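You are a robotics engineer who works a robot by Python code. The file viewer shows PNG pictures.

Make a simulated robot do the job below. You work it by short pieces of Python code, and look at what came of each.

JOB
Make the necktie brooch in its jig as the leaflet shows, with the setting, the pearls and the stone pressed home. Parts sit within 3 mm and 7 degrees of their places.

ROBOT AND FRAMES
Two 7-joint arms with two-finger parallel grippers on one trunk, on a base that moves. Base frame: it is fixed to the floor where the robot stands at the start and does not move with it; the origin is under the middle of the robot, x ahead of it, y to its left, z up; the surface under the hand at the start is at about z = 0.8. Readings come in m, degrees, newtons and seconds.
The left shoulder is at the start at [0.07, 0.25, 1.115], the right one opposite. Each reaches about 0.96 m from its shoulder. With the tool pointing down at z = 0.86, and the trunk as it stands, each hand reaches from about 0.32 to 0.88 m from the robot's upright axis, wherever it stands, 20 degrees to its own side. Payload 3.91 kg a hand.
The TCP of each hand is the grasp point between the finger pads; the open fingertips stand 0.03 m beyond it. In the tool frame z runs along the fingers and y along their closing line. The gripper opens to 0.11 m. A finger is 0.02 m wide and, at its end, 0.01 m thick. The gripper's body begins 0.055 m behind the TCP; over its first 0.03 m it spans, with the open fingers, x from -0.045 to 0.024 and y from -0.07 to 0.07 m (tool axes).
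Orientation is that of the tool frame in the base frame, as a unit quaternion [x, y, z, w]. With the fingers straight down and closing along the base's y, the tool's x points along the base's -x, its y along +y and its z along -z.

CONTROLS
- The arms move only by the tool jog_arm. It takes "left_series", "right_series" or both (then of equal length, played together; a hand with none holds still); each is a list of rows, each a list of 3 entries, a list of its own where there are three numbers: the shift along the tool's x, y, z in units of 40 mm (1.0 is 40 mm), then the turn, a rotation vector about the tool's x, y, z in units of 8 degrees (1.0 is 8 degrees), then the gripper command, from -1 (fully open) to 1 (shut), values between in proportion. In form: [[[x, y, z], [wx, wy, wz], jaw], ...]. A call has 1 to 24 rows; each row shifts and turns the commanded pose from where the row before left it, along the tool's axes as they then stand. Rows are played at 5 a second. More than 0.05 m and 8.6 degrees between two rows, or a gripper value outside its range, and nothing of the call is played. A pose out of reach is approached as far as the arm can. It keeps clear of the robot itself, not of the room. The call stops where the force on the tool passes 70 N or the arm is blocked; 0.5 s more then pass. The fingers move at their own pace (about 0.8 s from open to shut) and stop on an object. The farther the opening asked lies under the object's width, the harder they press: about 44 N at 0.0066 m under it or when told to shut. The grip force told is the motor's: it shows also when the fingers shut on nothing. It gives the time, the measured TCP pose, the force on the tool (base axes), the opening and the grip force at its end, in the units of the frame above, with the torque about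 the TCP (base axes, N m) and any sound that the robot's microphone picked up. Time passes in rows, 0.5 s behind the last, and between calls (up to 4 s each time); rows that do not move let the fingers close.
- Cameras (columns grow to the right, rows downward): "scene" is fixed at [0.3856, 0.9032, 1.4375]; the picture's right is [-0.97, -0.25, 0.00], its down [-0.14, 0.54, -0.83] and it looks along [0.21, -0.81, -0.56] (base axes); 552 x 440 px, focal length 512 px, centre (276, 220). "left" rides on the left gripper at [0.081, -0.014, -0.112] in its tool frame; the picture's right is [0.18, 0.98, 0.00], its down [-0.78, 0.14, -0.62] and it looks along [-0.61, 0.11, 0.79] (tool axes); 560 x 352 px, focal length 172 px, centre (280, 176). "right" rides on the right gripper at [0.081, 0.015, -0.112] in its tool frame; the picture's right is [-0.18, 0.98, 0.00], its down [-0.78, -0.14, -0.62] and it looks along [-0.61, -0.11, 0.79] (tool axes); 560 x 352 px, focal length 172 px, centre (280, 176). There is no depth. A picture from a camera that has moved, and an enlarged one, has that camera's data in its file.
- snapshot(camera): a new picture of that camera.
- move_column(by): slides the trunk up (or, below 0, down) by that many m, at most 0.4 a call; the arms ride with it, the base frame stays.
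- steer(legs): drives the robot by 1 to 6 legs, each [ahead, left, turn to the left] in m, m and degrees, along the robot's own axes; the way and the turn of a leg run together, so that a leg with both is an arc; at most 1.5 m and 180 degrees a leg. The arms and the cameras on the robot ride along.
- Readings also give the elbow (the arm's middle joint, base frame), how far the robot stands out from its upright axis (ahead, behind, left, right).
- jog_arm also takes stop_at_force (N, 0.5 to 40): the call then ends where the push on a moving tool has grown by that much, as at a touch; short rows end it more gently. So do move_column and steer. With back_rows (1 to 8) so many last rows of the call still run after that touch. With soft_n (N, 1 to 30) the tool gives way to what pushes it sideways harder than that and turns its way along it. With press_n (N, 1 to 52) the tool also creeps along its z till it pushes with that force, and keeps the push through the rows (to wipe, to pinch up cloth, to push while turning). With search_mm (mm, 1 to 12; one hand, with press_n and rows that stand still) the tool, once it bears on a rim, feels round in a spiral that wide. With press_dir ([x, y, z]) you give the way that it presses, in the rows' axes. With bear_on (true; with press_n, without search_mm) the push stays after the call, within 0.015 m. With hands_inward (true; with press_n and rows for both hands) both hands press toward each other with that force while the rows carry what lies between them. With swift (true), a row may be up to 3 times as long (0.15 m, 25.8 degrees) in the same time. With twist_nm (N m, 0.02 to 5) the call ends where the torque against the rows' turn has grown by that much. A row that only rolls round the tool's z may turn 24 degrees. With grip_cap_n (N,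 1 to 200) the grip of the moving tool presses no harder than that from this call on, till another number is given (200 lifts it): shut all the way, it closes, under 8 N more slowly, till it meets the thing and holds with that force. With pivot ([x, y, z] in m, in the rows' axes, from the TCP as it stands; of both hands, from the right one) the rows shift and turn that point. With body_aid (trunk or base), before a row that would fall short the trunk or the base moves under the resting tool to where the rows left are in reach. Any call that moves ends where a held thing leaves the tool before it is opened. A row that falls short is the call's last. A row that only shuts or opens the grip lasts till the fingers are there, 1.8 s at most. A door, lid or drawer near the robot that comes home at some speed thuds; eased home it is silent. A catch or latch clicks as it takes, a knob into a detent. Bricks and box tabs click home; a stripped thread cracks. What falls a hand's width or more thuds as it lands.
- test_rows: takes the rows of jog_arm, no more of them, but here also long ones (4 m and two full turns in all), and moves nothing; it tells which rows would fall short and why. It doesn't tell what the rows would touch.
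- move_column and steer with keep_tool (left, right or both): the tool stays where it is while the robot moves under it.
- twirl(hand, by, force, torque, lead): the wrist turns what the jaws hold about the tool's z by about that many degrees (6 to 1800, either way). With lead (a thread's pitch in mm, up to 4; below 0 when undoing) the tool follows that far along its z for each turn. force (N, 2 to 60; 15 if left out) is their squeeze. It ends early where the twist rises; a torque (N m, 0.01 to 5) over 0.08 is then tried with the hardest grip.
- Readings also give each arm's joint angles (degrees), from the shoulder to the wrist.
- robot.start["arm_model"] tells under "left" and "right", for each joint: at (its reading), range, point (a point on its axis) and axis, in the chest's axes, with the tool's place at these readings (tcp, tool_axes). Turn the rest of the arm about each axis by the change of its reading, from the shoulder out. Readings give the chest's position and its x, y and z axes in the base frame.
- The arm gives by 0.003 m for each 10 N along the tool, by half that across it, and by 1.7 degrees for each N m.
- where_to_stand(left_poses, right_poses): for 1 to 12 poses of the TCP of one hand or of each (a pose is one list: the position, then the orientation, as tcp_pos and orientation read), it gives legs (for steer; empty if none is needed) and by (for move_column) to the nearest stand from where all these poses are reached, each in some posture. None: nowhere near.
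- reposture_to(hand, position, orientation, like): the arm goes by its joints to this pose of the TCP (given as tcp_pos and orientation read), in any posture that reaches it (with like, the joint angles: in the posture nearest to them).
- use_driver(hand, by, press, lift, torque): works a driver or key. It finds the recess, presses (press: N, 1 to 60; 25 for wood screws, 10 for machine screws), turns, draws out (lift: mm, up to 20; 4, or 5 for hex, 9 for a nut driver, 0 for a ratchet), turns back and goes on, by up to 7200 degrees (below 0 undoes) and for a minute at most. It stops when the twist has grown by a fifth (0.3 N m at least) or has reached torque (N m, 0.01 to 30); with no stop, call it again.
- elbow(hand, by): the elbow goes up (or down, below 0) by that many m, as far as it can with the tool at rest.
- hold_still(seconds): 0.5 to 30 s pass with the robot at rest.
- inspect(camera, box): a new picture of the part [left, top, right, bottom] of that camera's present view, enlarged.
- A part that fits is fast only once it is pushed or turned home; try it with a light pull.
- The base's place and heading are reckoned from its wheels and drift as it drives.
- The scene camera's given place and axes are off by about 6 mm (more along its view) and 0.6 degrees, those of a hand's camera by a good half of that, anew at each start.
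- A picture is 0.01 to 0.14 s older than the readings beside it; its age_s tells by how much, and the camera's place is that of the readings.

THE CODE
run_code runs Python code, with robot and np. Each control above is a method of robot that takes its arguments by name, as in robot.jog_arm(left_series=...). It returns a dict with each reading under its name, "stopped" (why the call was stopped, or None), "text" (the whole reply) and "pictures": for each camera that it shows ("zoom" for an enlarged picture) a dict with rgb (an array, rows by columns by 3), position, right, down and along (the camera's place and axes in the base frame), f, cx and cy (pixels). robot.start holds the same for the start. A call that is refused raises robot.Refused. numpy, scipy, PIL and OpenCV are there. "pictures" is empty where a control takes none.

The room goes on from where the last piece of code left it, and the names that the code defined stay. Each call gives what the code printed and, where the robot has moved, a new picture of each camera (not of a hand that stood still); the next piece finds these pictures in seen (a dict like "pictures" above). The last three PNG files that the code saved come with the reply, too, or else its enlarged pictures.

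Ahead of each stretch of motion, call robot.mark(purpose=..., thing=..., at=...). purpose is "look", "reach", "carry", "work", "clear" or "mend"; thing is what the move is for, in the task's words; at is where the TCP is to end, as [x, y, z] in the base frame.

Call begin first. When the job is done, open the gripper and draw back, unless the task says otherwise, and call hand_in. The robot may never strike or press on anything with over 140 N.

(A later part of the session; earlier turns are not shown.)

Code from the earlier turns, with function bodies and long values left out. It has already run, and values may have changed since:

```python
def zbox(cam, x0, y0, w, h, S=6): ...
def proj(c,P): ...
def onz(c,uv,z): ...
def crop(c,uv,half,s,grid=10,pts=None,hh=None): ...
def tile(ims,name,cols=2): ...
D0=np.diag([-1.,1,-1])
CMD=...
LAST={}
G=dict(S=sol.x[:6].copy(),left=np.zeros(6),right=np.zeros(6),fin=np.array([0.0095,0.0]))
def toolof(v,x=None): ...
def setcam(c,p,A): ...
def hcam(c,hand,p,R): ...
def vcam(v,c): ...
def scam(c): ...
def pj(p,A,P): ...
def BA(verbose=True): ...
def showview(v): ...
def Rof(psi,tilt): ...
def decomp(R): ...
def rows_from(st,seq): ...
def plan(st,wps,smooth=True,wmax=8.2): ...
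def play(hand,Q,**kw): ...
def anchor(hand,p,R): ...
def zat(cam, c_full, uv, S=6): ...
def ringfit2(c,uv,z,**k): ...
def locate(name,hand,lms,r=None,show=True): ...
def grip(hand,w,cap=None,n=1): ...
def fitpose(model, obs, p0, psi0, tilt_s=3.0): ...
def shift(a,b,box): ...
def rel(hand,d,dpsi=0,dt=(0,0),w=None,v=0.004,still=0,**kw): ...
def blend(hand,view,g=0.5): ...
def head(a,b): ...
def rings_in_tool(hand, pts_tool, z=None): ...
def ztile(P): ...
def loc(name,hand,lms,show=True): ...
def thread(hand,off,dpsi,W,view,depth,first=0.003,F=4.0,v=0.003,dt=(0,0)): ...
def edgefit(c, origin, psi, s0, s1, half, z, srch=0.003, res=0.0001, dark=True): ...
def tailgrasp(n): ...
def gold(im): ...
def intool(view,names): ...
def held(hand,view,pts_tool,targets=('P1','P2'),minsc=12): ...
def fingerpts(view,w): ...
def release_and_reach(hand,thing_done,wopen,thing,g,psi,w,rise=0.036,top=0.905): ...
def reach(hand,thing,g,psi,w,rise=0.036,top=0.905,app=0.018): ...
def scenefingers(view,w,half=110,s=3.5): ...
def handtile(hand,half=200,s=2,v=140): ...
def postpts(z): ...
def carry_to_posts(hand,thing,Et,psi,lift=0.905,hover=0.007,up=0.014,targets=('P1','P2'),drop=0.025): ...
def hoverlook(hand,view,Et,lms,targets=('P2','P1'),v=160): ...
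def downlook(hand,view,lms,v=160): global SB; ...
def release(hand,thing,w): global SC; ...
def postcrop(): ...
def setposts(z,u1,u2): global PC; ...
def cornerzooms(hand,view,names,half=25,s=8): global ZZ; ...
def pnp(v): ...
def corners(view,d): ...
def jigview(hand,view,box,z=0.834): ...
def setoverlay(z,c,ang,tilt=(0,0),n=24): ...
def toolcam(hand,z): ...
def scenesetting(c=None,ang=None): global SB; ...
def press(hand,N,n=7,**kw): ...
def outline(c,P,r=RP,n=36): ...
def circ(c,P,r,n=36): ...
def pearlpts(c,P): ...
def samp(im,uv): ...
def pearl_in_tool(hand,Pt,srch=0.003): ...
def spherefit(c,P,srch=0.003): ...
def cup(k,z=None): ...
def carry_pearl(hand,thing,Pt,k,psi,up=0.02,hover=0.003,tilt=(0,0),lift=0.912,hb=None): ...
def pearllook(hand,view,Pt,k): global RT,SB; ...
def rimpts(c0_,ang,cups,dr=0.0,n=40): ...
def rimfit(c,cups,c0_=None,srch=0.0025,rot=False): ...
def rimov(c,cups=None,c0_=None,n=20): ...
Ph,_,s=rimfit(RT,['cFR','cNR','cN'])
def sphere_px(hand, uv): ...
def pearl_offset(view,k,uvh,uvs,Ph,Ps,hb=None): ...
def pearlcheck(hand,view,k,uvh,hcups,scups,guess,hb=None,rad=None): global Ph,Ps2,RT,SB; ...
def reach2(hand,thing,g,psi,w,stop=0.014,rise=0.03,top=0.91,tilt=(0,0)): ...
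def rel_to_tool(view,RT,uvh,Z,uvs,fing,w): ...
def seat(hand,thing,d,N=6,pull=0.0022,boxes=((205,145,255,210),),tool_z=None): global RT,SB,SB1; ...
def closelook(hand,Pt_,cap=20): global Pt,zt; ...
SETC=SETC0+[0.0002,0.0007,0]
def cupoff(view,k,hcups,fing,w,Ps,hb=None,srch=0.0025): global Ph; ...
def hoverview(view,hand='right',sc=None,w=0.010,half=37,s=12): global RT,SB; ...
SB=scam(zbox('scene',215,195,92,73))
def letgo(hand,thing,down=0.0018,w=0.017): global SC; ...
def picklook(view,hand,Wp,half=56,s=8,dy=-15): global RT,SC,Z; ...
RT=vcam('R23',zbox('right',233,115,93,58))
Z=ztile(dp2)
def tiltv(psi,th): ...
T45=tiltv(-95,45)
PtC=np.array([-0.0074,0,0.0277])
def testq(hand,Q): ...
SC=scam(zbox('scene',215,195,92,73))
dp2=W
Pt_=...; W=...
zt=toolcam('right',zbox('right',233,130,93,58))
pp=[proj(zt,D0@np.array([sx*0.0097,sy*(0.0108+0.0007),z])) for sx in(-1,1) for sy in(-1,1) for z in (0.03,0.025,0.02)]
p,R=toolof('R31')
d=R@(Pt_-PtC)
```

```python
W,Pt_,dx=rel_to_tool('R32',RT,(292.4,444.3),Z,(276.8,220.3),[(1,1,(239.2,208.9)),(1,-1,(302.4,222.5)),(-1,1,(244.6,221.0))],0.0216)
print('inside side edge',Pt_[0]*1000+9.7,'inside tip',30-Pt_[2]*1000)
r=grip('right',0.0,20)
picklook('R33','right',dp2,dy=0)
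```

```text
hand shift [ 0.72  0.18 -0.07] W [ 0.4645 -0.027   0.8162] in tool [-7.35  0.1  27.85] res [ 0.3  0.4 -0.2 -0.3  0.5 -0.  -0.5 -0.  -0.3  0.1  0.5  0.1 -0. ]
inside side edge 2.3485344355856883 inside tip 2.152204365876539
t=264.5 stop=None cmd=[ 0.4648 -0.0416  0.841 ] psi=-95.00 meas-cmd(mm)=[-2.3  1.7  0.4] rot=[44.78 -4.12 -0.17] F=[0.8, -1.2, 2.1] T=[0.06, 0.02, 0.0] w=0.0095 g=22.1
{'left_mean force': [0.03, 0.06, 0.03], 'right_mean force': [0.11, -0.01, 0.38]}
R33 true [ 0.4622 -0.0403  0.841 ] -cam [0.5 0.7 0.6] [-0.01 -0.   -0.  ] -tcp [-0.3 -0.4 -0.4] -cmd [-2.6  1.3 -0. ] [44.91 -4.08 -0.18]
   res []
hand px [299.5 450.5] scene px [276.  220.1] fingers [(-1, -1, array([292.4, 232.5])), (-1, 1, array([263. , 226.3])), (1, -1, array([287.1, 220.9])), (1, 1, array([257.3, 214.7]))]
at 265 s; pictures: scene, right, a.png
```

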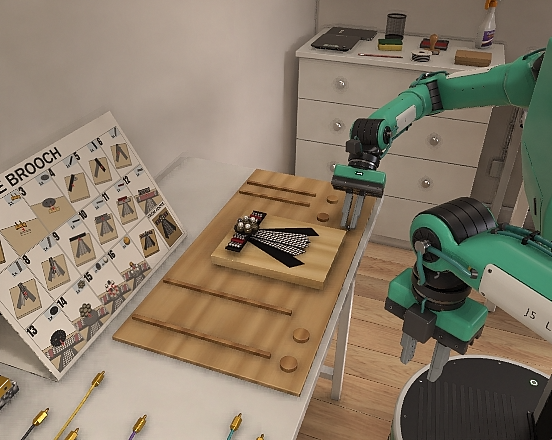

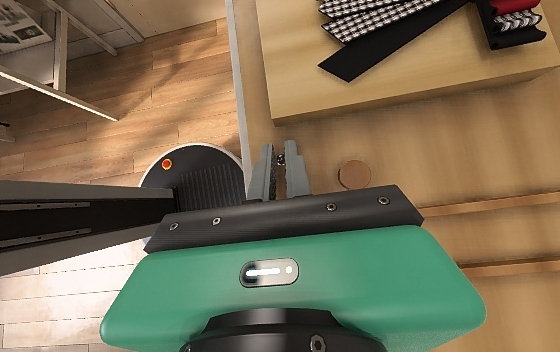

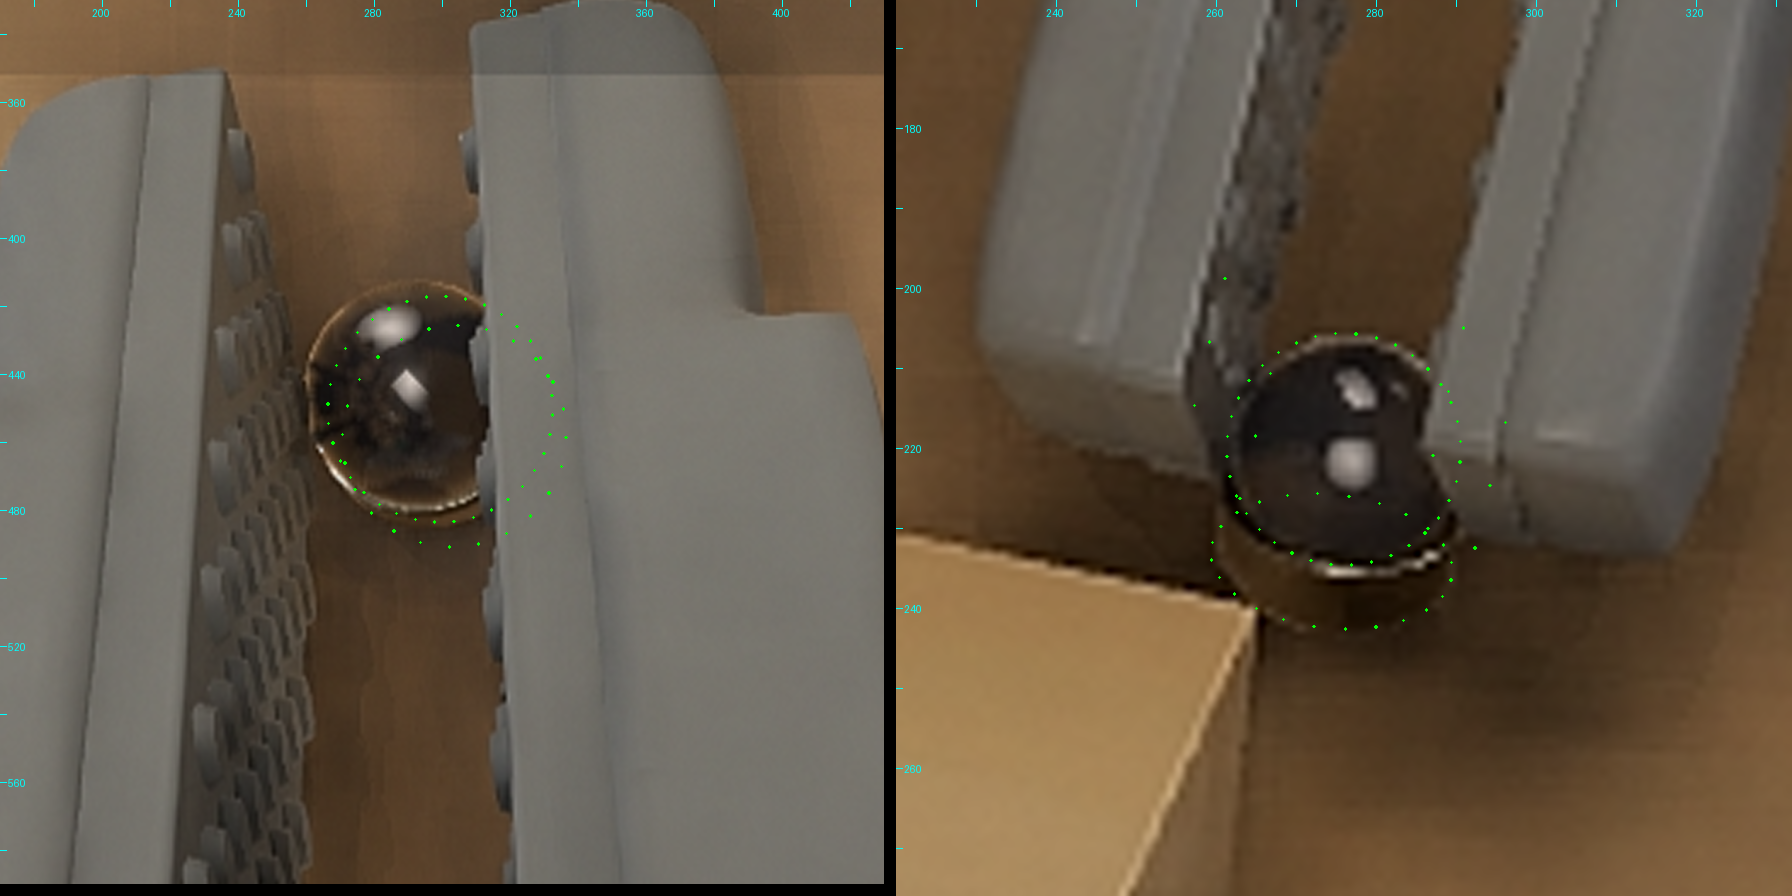

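```python
W,Pt,dx=rel_to_tool('R33',RT,(293.4,445.8),Z,(276.8,220.3),[(1,1,(256.0,212.8)),(1,-1,(285.9,219.2))],0.0095)
blend('right','R33',0.4); CMD['right']['psi']=float(CMD['right']['psi']); print(CMD['right'])
r=carry_pearl('right','second dark pearl',Pt,'cN',-95,up=0.026,hover=0.005,tilt=T45,lift=0.915)
hoverview('R34',w=0.0095,half=55,s=8)
```

```text
hand shift [ 0.5  -0.27  0.48] W [ 0.4643 -0.0264  0.8166] in tool [-7.56  0.28 27.71] res [ 0.1  0.1  0.1 -0.  -0.2 -0.  -0.1  0.   0.3 -0.2  0.3]
{'p': array([ 0.4637, -0.0411,  0.841 ]), 'psi': -95.07586956224192, 'w': 0.0, 'tilt': array([44.8591, -4.0146])}
t=268.2 stop=None cmd=[0.6451 0.0691 0.8946] psi=-95.00 meas-cmd(mm)=[-1.7 -0.6 -0.2] rot=[44.78 -4.12 -0.17] F=[0.3, 0.1, -0.3] T=[0.02, 0.03, 0.02] w=0.0095 g=22.0
R34 true [0.6438 0.0686 0.8949] -cam [-0.6 -0.1 -0.8] [-0.   -0.01 -0.  ] -tcp [0.4 0.1 0.5] -cmd [-1.3 -0.5  0.3] [44.81 -4.03 -0.16]
   res []
fingers [(-1, -1, array([251.6, 166.7])), (-1, 1, array([221.7, 160.2])), (1, -1, array([235.8, 153.6])), (1, 1, array([205.4, 147. ]))] pearl [235.9 155.4]
at 268 s; pictures: scene, right, a.png
```

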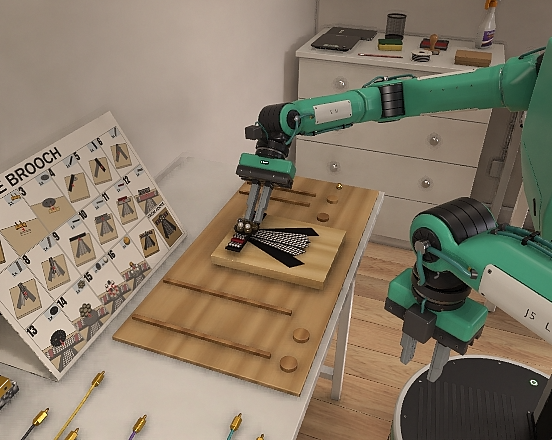

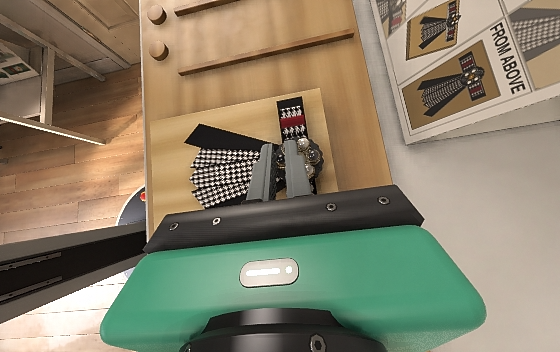

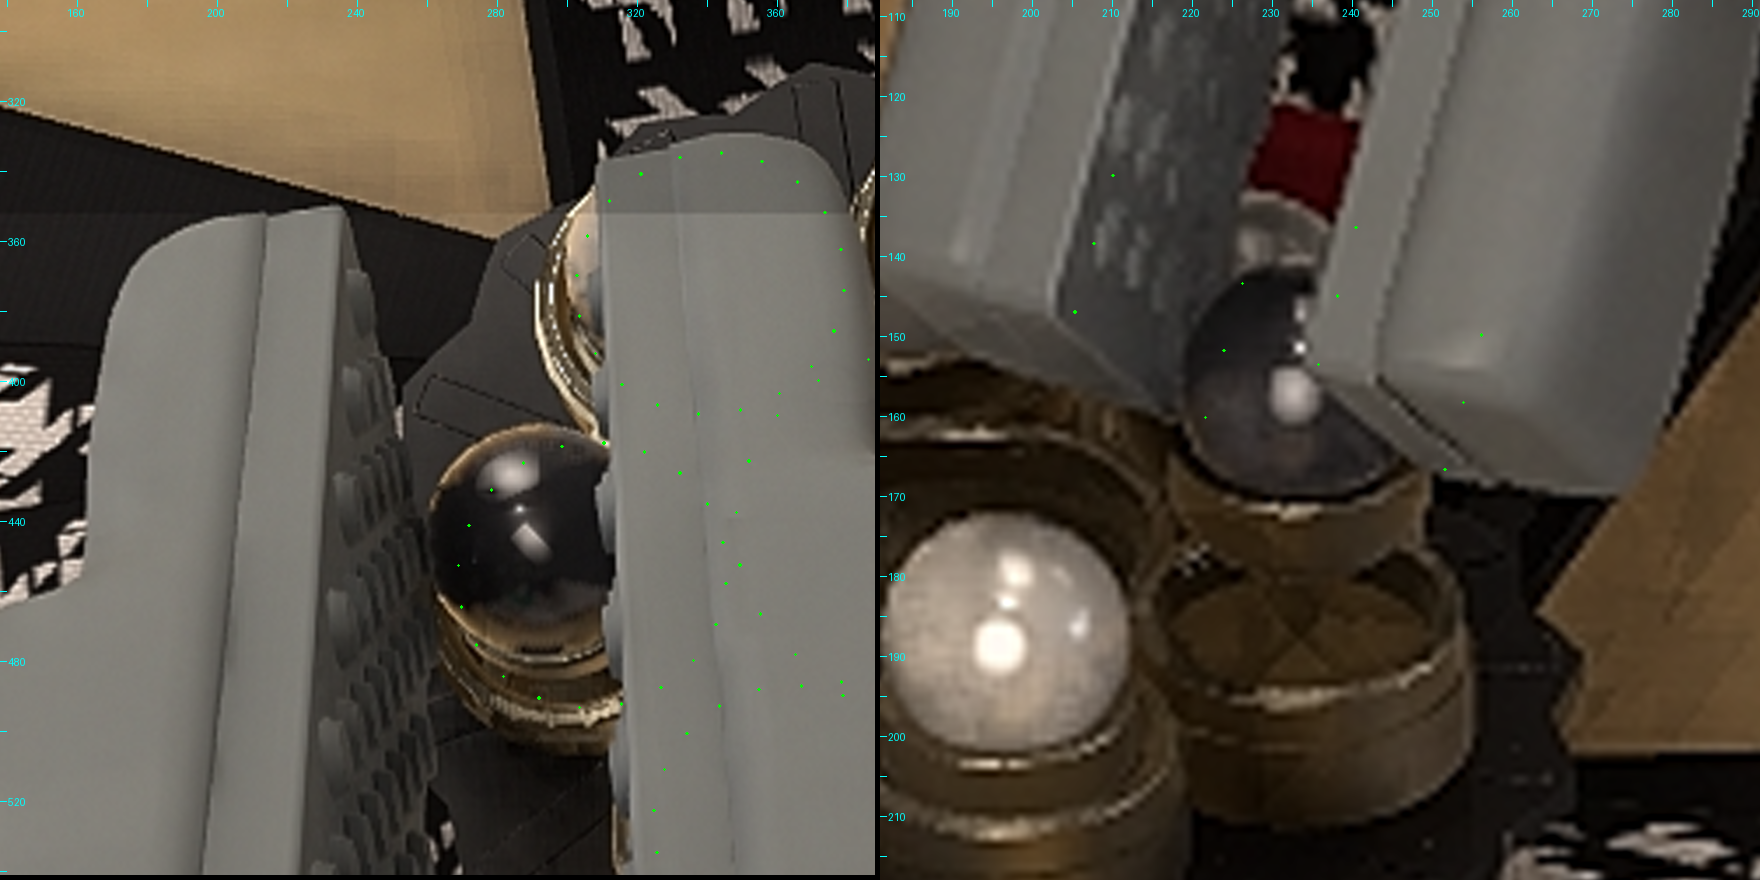

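```python
Ps2,_,s1=rimfit(SC,['cN','cNL','cFL','cNR'],srch=0.0016); print((Ps2-SETC)*1000,s1, shift(SC,SB,(130,175,255,225)))
off,dx=cupoff('R34','cN',['cN','cNL','cFL','cF','cFR'],[(1,1,(203.2,147.3)),(1,-1,(233.8,154.0))],0.0095,Ps2,srch=0.003)
zt=toolcam('right',zbox('right',233,115,93,58)); uvh=proj(zt,D0@Pt); print(uvh)
off2,W=pearl_offset('R34','cN',uvh,(234.0,156.3),Ph,Ps2)
tile([crop(RT,(360,430),130,3.4,grid=20,pts=rimov(RT,None,Ph)),crop(SB,proj(SB,W)+[0,15],44,10,grid=5,pts=rimov(SB,['cN'],Ps2)+pearlpts(SB,W))],'a.png')
```

```text
[-0.52  0.28  0.  ] 1.0776334352072285 ((0.5871511784478898, 0.18988702004086733), 0.8404073245239257)
hand shift [ 0.76  0.29 -0.1 ] W [0.6458 0.0835 0.8585] in tool [-15.26  -0.09  36.04] res [-0.2  0.  -0.4 -0.1  0.8 -0.   0.5 -0.3  0.5  0.2 -0.1]
hand fit [-1.72 -0.08  0.  ] 1.07 pearl-cup mm [ 0.32 -0.48  5.13]
[293.2556 265.9508]
pearl-cup mm [ 0.17 -0.48  4.94] e [array([-1.7,  1. ]), array([-0.9,  0. ])] tool [-7.82 -0.03 27.9 ]
at 268 s; pictures: a.png
```

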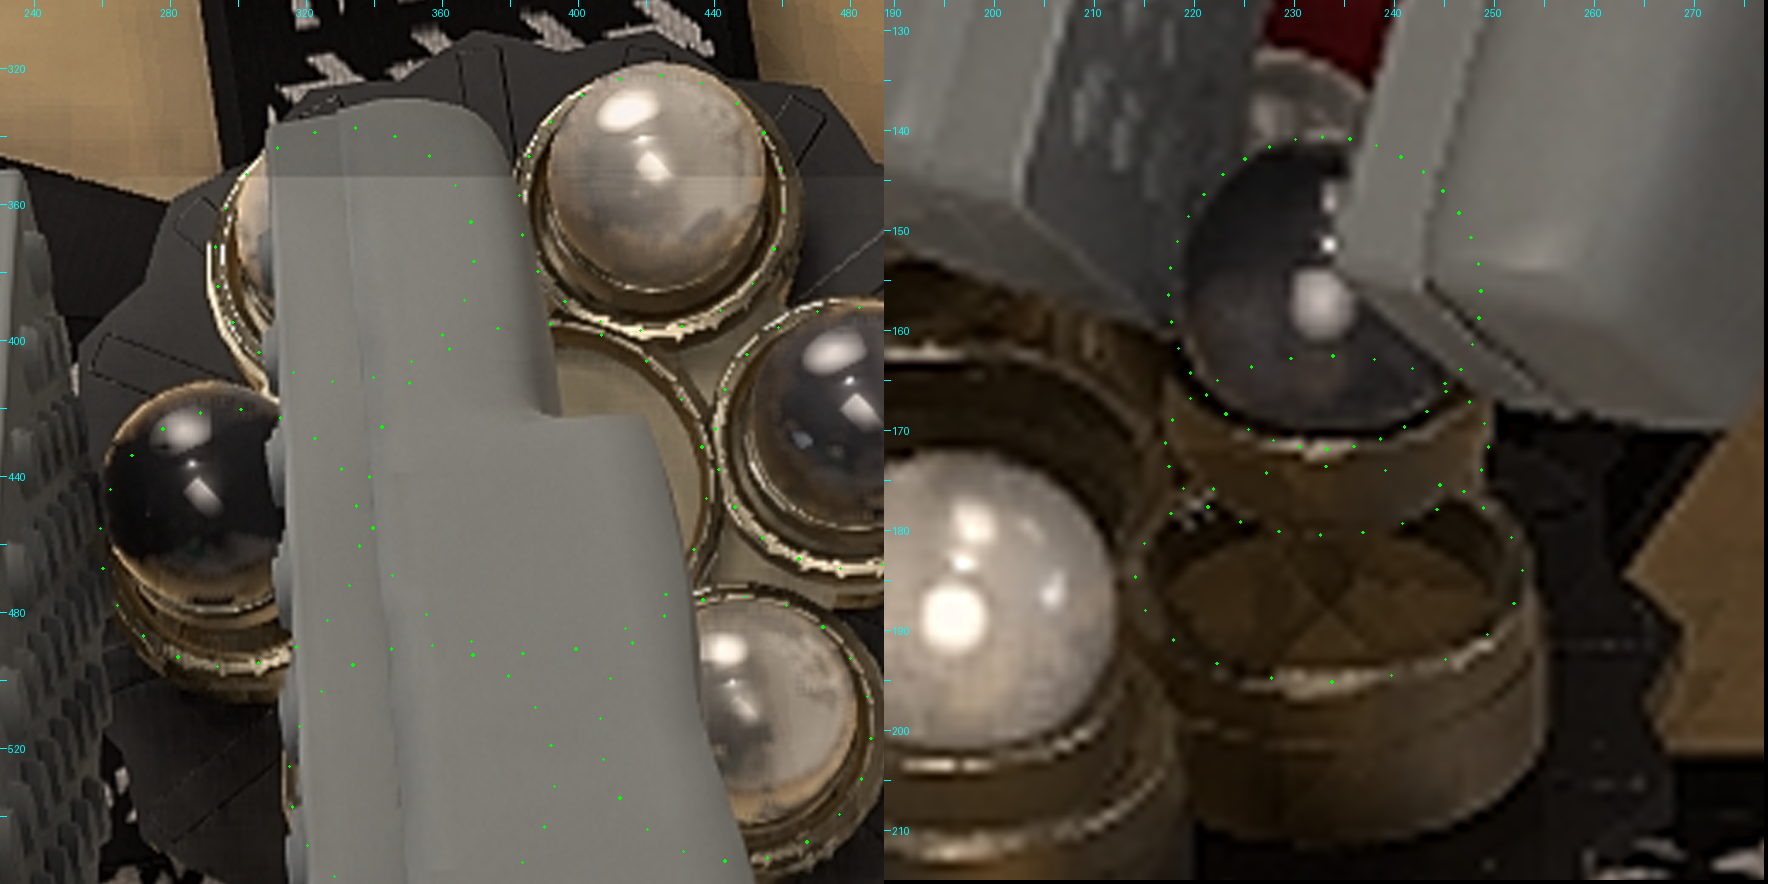

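```python
r=rel('right',[0.0,0.0005,-0.0026],v=0.0015,stop_at_force=4)
hoverview('R35',w=0.0095,half=55,s=8)
sh=shift(SC,SB,(130,175,205,225)); print(sh)
Ph,_,s2=rimfit(RT,['cN','cNL','cFL','cF','cFR'],srch=0.003); print((Ph-SETC)*1000,s2)
```

```text
t=268.9 stop=None cmd=[0.6451 0.0696 0.892 ] psi=-95.00 meas-cmd(mm)=[ 1.4 -1.8 -0.1] rot=[44.85 -3.71  0.42] F=[-0.5, -0.9, -0.3] T=[0.03, 0.0, -0.02] w=0.0095 g=22.5
R35 true [0.6463 0.0683 0.892 ] -cam [ 0.3 -0.9 -0.1] [-0.    0.01  0.01] -tcp [-0.2  0.5  0.1] -cmd [ 1.2 -1.3 -0.1] [44.85 -3.89  0.3 ]
   res []
fingers [(-1, -1, array([245. , 172.3])), (-1, 1, array([215. , 165.9])), (1, -1, array([229.5, 159.4])), (1, 1, array([199. , 152.9]))] pearl [229.2 161.1]
((0.48000384563302845, 0.11410637295345794), 0.951614761098226)
[ 0.28 -0.44  0.  ] 1.1135089179107789
at 269 s; pictures: scene, a.png
```

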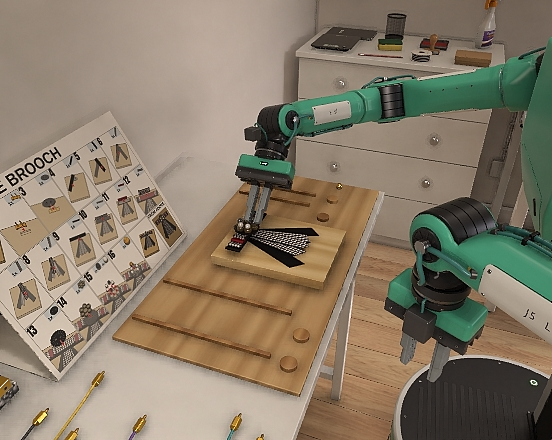

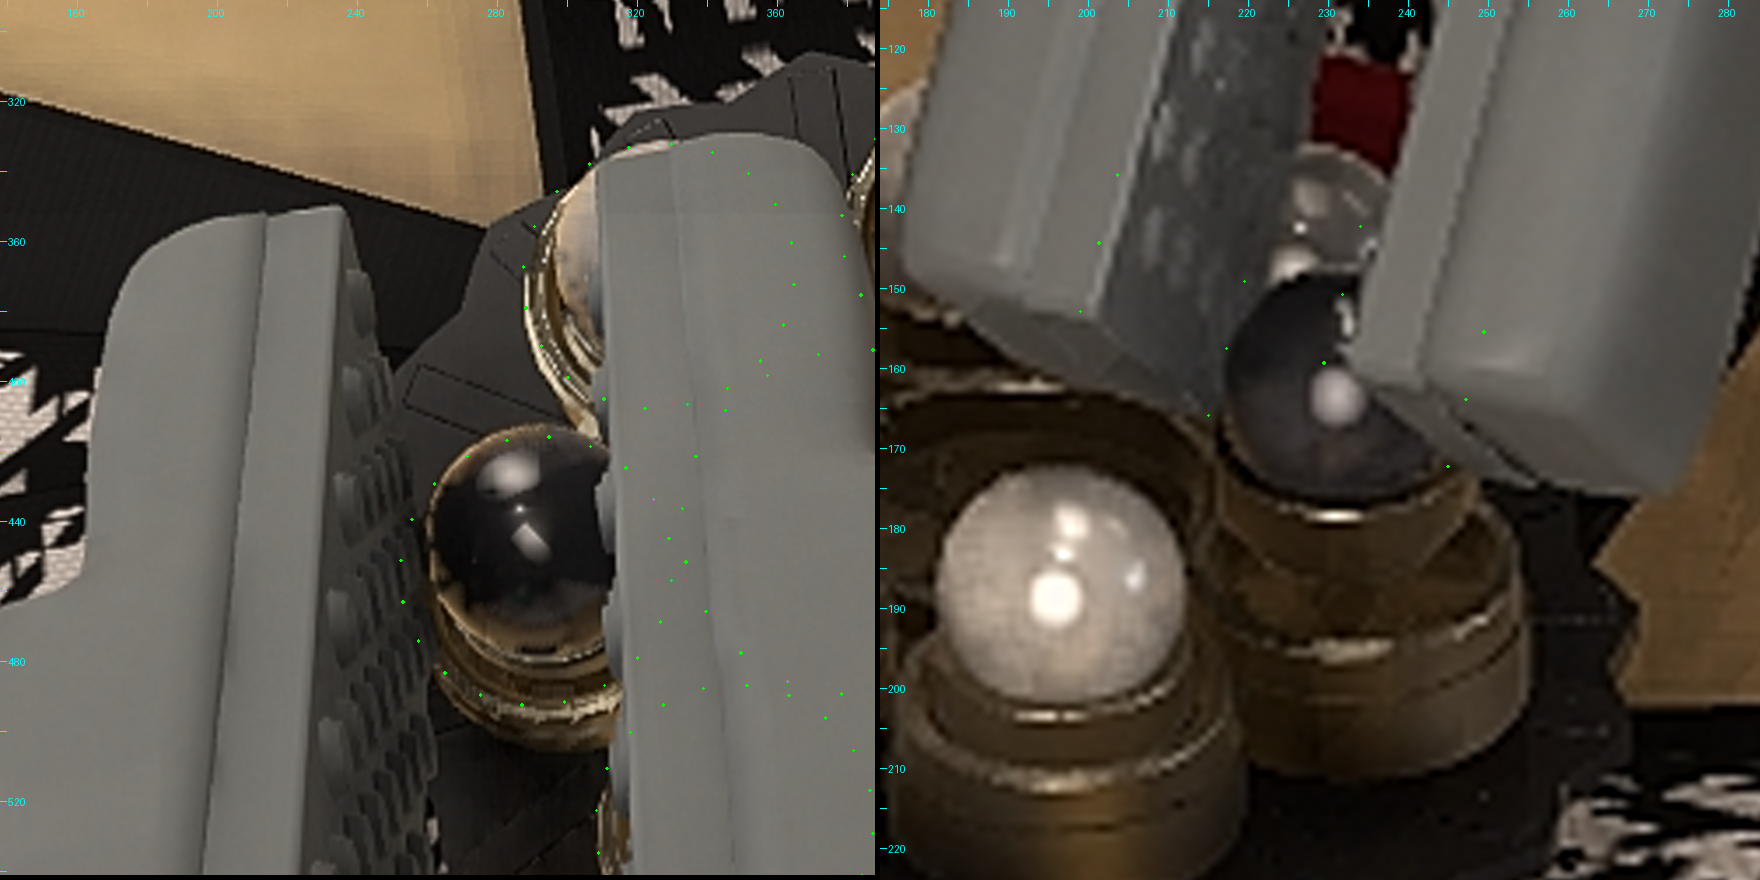

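```python
off,dx=cupoff('R35','cN',['cN','cNL','cFL','cF','cFR'],[(1,1,(201.3,153.8)),(1,-1,(232.2,160.4))],0.0095,Ps2,srch=0.003)
off2,W=pearl_offset('R35','cN',uvh,(232.3,162.8),Ph,Ps2)
o=(off+off2)/2
if np.linalg.norm(o[:2])<0.0009:
    r=seat('right','second dark pearl',[-o[0],-o[1],-0.009],pull=0.003,boxes=((130,160,190,222),(190,195,262,225)))
```

```text
hand shift [-0.76 -0.06 -0.27] W [0.6461 0.0828 0.858 ] in tool [-13.54  -0.64  34.11] res [-0.   0.  -0.5 -0.1  0.4 -0.   0.2 -0.1 -0.5 -0.  -0.2]
hand fit [ 0.28 -0.44  0.  ] 1.11 pearl-cup mm [ 0.88 -0.37  2.55]
pearl-cup mm [ 0.69 -0.36  2.27] e [array([-1.3,  0.8]), array([-0.7,  0. ])] tool [-7.67  0.05 27.71]
t=271.1 stop=stopped in row 8 (right hand): the force on the tool changed by as much as was asked; the commanded pose now lies on the row's line, as far along as the tool got cmd=[0.6443 0.07   0.883 ] psi=-95.00 meas-cmd(mm)=[ 1.7 -0.5  4.6] rot=[44.77 -3.79  0.42] F=[0.9, -0.5, 1.6] T=[0.04, -0.03, 0.03] w=0.0095 g=21.3
{'heard': 'snap'}
t=271.9 stop=None cmd=[0.6443 0.07   0.8906] psi=-95.00 meas-cmd(mm)=[-0.3  1.6  1.1] rot=[44.67 -3.7   0.34] F=[0.7, -1.3, -0.9] T=[-0.05, -0.01, -0.03] w=0.0094 g=21.5
setting shift px [array([-2.95, -1.79]), array([-2.72, -2.22])]
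at 272 s; pictures: scene, a.png
```

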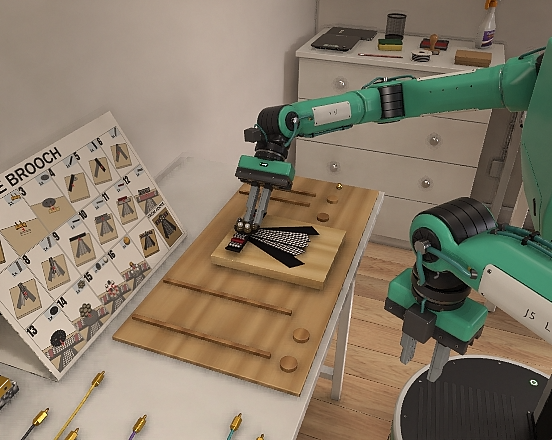

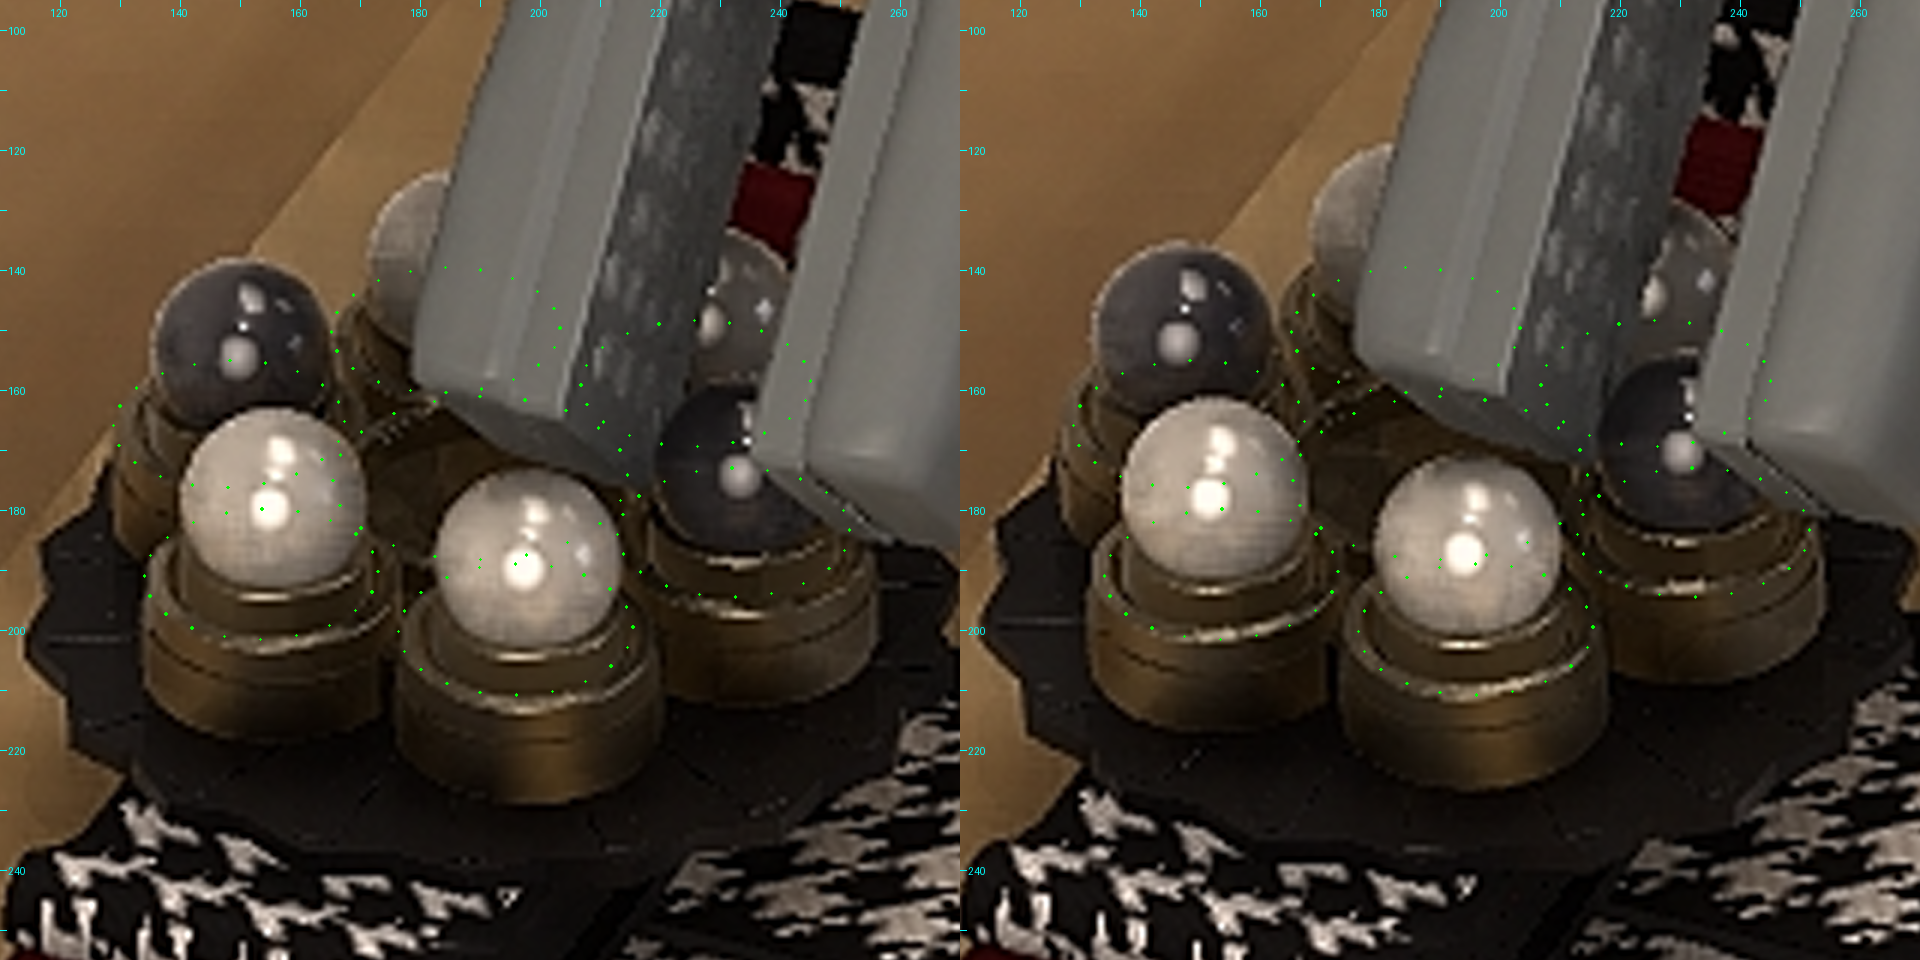

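```python
stone=np.array([0.512,-0.207,0.8094]); Z=ztile(stone+[0,0,0.006])
def stonepts(c,B,n=16,tiltR=np.eye(3)):
    out=[]
    for h,rr in((0,0.00745),(0.0068,0.00745),(0.0128,0.0039)):
        out+=list(circ(c,B+[0,0,h],rr,n))
    return out
im1=crop(Z,proj(Z,stone+[0,0,0.006]),32,14,grid=5); im2=crop(Z,proj(Z,stone+[0,0,0.006]),32,14,grid=5,pts=stonepts(Z,stone))
tile([im1,im2],'a.png'); print(proj(Z,stone))
T65=tiltv(-65,45); R65=Rof(-65,T65); corner=np.array([-0.0097,0,0.030])
g=stone+[0,0,0.004]-R65@corner; tg=cup('c0')+[0,0,0.004]-R65@corner; print(g,tg)
st=CMD['right']
r=testq('right',[np.r_[st['p']+[0,0,0.03],-95,0.02,T45],np.r_[g+[0,0,0.04],-65,0.02,T65],np.r_[g,-65,0.02,T65],np.r_[g+[0,0,0.07],-65,0.02,T65],np.r_[tg+[0,0,0.025],-65,0.02,T65],np.r_[tg,-65,0.02,T65]])
```

```text
[274.9224 232.7319]
[ 0.5181 -0.22    0.8415] [0.6682 0.0689 0.8906]
every row is in reach
at 272 s; pictures: scene, a.png
```

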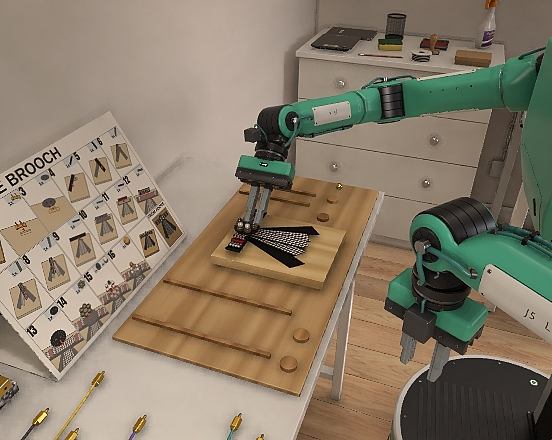

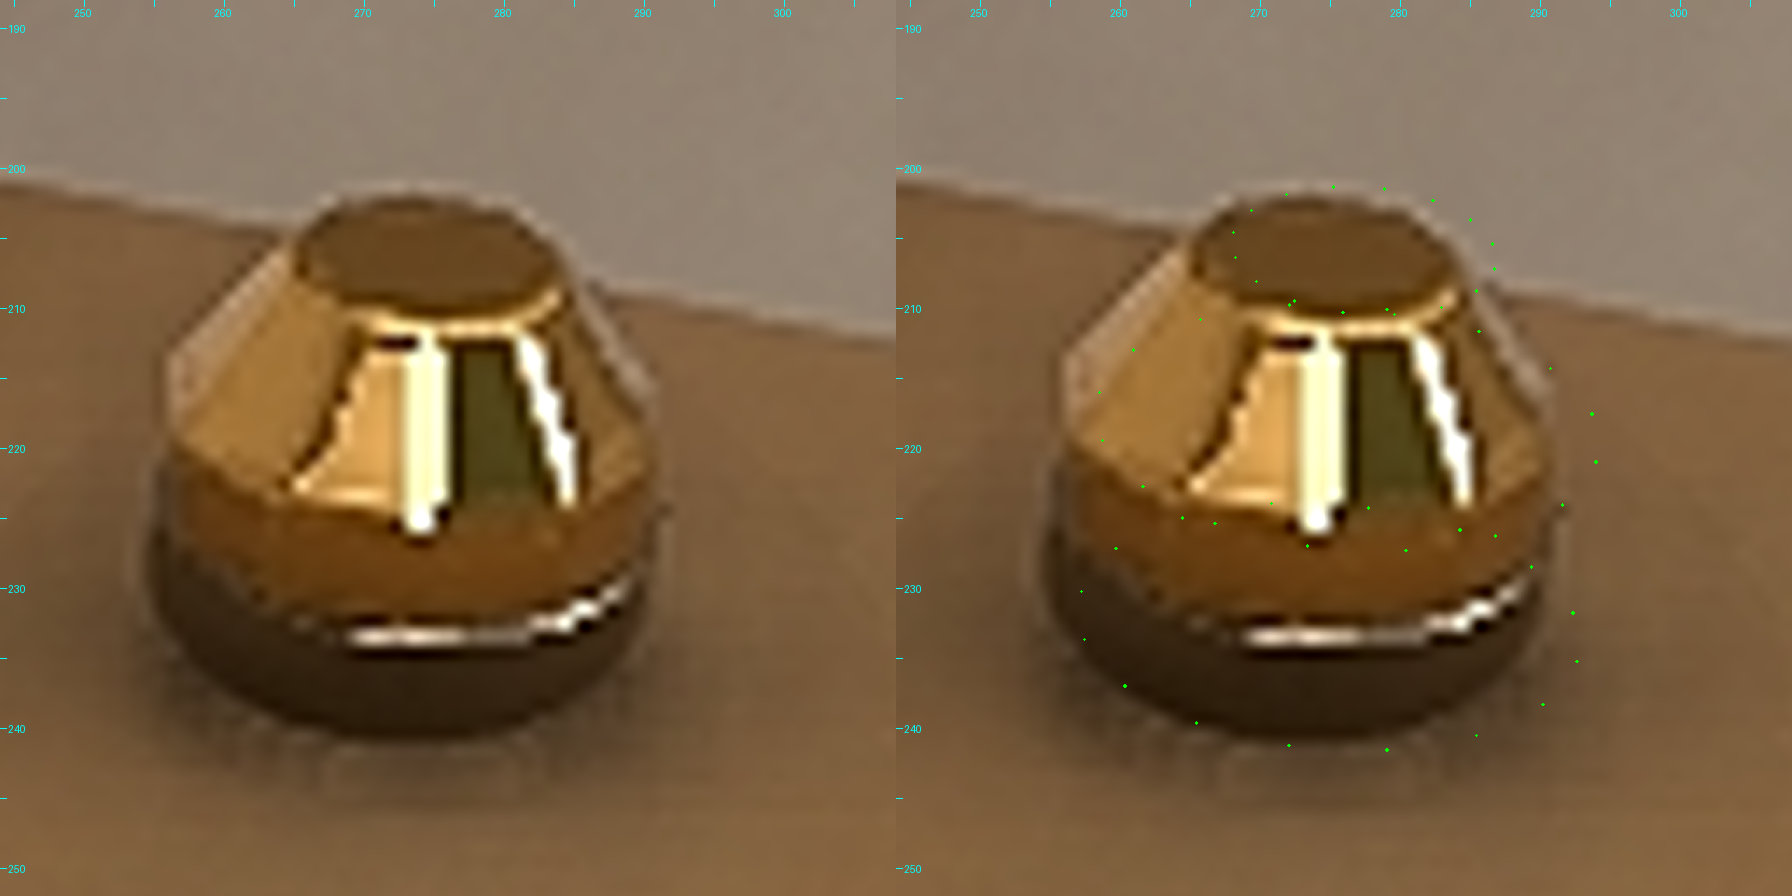

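```python
stone=onz(Z,np.array([273.0,231.8]),0.8094); print(stone)
g=stone+[0,0,0.005]-R65@corner
p=CMD['right']['p']; robot.mark(purpose='clear',thing='second dark pearl',at=[float(p[0]),float(p[1]),float(p[2]+0.03)])
r=rel('right',[-0.0003,0,-0.002],v=0.002)
r=grip('right',0.0145); SC=scam(zbox('scene',215,195,92,73))
r=reach2('right','stone',g,-65,0.027,top=0.92,tilt=T65,stop=0.013)
print(r['right_joint angles'],r['right_elbow'])
def stonelook(view,B,half=44,s=10,dy=-15,scene=None):
    global RT,Z
    c0=loc(view,'right',[],False); w=LAST['r']['right_gripper_width']
    RT=vcam(view,zbox('right',233,85,93,117)); Z=ztile(B) if scene is None else scene; p,R=toolof(view); T=B+[0,0,0.0126]
    print('table hand px',np.round(proj(RT,T),1),'scene px',np.round(proj(Z,T),1),'fingers',[(sx,sy,np.round(proj(Z,p+R@np.array([sx*G['fin'][0],sy*(w/2+G['fin'][1]),0.03])),1)) for sx in(-1,1) for sy in (-1,1)])
    tile([crop(RT,proj(RT,T)+[0,0],110,4,grid=10,pts=stonepts(RT,B)),crop(Z,proj(Z,B)+[0,dy],half,s,grid=5,pts=stonepts(Z,B)+[proj(Z,P) for P in fingerpts(view,w)])],'a.png')
stonelook('R36',stone,half=55,s=8,dy=-25)
SC=scam(zbox('scene',215,195,92,73)); crop(SC,proj(SC,SETC),70,6,pts=rimov(SC)).save('b.png')
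```

```text
[ 0.5129 -0.2076  0.8094]
t=272.5 stop=None cmd=[0.644  0.07   0.8886] psi=-95.00 meas-cmd(mm)=[ 0.5 -0.3  1.3] rot=[44.59 -3.78  0.34] F=[-0.1, 0.7, -0.7] T=[-0.06, 0.03, 0.05] w=0.0094 g=21.9
t=273.1 stop=None cmd=[0.644  0.07   0.8886] psi=-95.00 meas-cmd(mm)=[2.2 1.5 2.9] rot=[44.7  -3.7   0.25] F=[-0.9, -0.7, 0.1] T=[-0.01, -0.01, -0.01] w=0.0143 g=0.1
{'left_mean force': [0.2, 0.19, -0.13], 'right_mean force': [0.13, -0.09, -0.16]}
t=276.6 stop=None cmd=[ 0.519  -0.2206  0.8555] psi=-65.00 meas-cmd(mm)=[ 2.1 -2.7  0.2] rot=[40.82 19.01  0.35] F=[0.3, 0.2, 0.0] T=[-0.01, 0.01, 0.0] w=0.0272 g=0.1
[56.8, 55.0, -63.7, 99.4, -64.5, 80.4, -78.9] [0.2766, -0.5674, 0.9905]
R36 true [ 0.5205 -0.2226  0.8562] -cam [ 1.  -1.1 -0.9] [-0.   -0.01  0.  ] -tcp [-0.6  0.7  0.5] -cmd [ 1.5 -2.1  0.8] [40.84 19.06  0.3 ]
   res []
table hand px [293.  443.2] scene px [278.4 193.7] fingers [(-1, -1, array([310. , 175.3])), (-1, 1, array([243.4, 180.4])), (1, -1, array([322.6, 161.8])), (1, 1, array([255.1, 166.9]))]
at 277 s; pictures: scene, right, a.png, b.png
```

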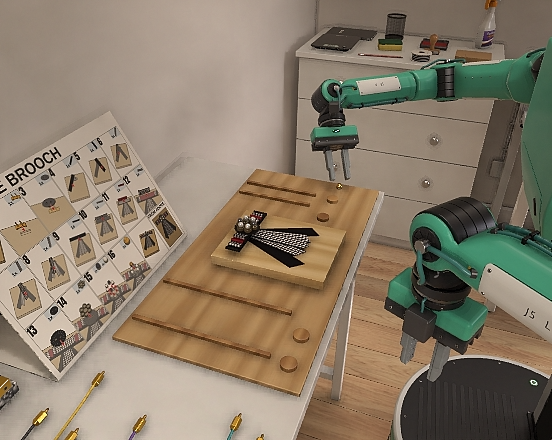

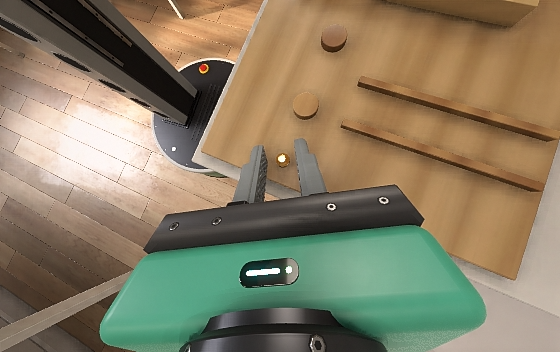

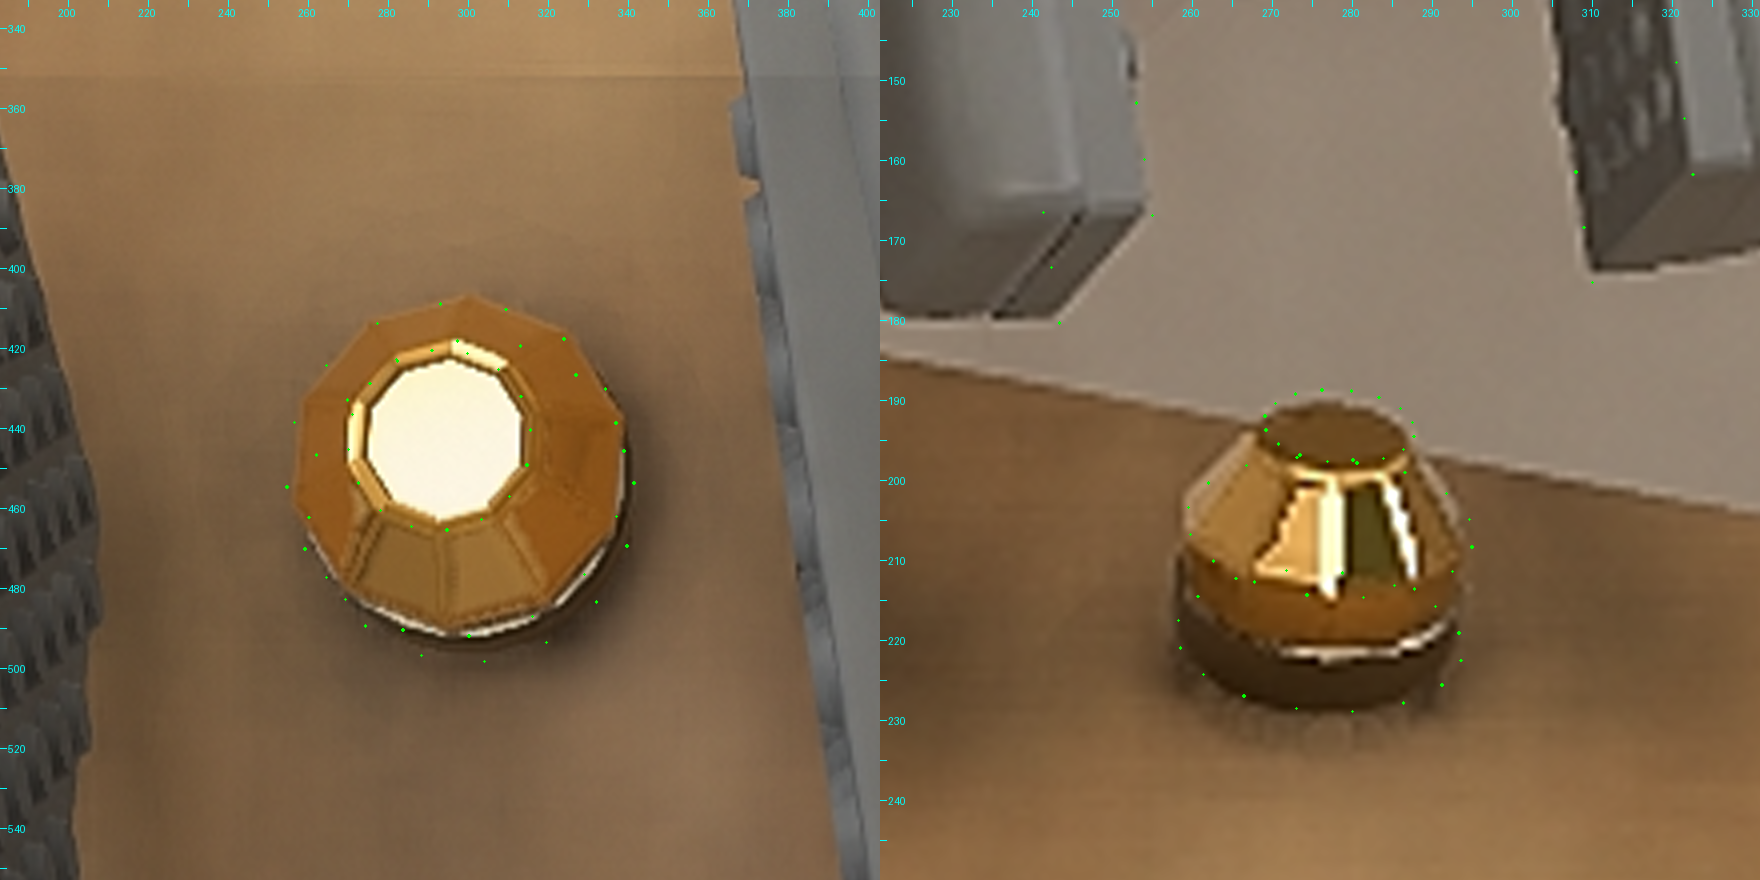

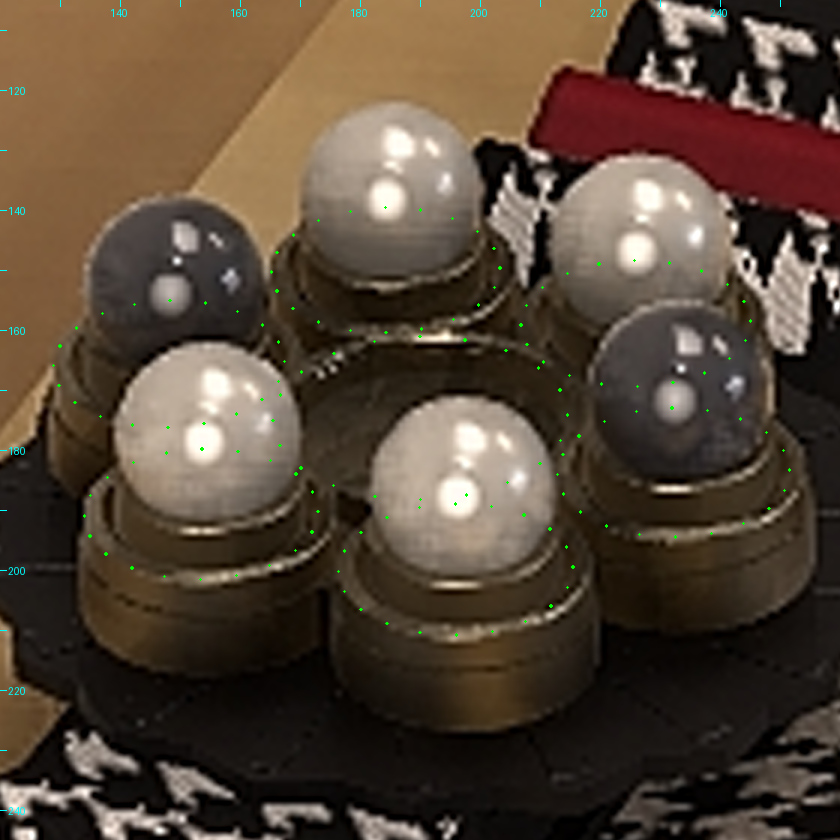

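```python
HS=0.0120
def stonepts(c,B,n=16):
    out=[]
    for h,rr in((0,0.0075),(0.0072,0.0073),(HS,0.0038)):
        out+=list(circ(c,B+[0,0,h],rr,n))
    return out
W,Tt,dx=rel_to_tool('R36',RT,(294.2,442.6),Z,(277.8,194.4),[(1,1,(254.2,165.8)),(-1,1,(242.8,179.8)),(1,-1,(322.2,160.8)),(-1,-1,(310,174))],0.0272)
p,R=toolof('R36'); TtC=corner+R.T@np.array([0,0,HS-0.0046]); d=R@(Tt-TtC); print(d*1000); stone=W-[0,0,HS]
r=rel('right',d,v=0.005,stop_at_force=5)
stonelook('R37',stone,half=55,s=8,dy=-15)
```

```text
hand shift [ 0.23 -0.12  0.37] W [ 0.5132 -0.2074  0.8217] in tool [-12.61  -0.35  36.78] res [ 0.4  0.1  0.2 -0.4 -0.   0.  -0.4  0.3 -0.1  0.  -0.1 -0.   0.2 -0.1  0.3]
[ -1.4774   2.3356 -14.2542]
t=277.5 stop=None cmd=[ 0.5175 -0.2182  0.8412] psi=-65.00 meas-cmd(mm)=[1.4 0.3 0.2] rot=[40.82 19.01  0.35] F=[-1.3, 0.5, 0.4] T=[-0.01, 0.02, -0.01] w=0.0272 g=0.0
R37 true [ 0.5186 -0.2183  0.8418] -cam [ 0.5  0.7 -0.6] [-0.   -0.01 -0.  ] -tcp [-0.3 -0.4  0.4] -cmd [ 1.1 -0.1  0.6] [40.84 19.1   0.33]
   res []
table hand px [287.8 452.1] scene px [278.4 193.4] fingers [(-1, -1, array([310.8, 211.4])), (-1, 1, array([244.4, 216.7])), (1, -1, array([323.4, 198.5])), (1, 1, array([256. , 203.8]))]
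at 278 s; pictures: scene, right, a.png
```

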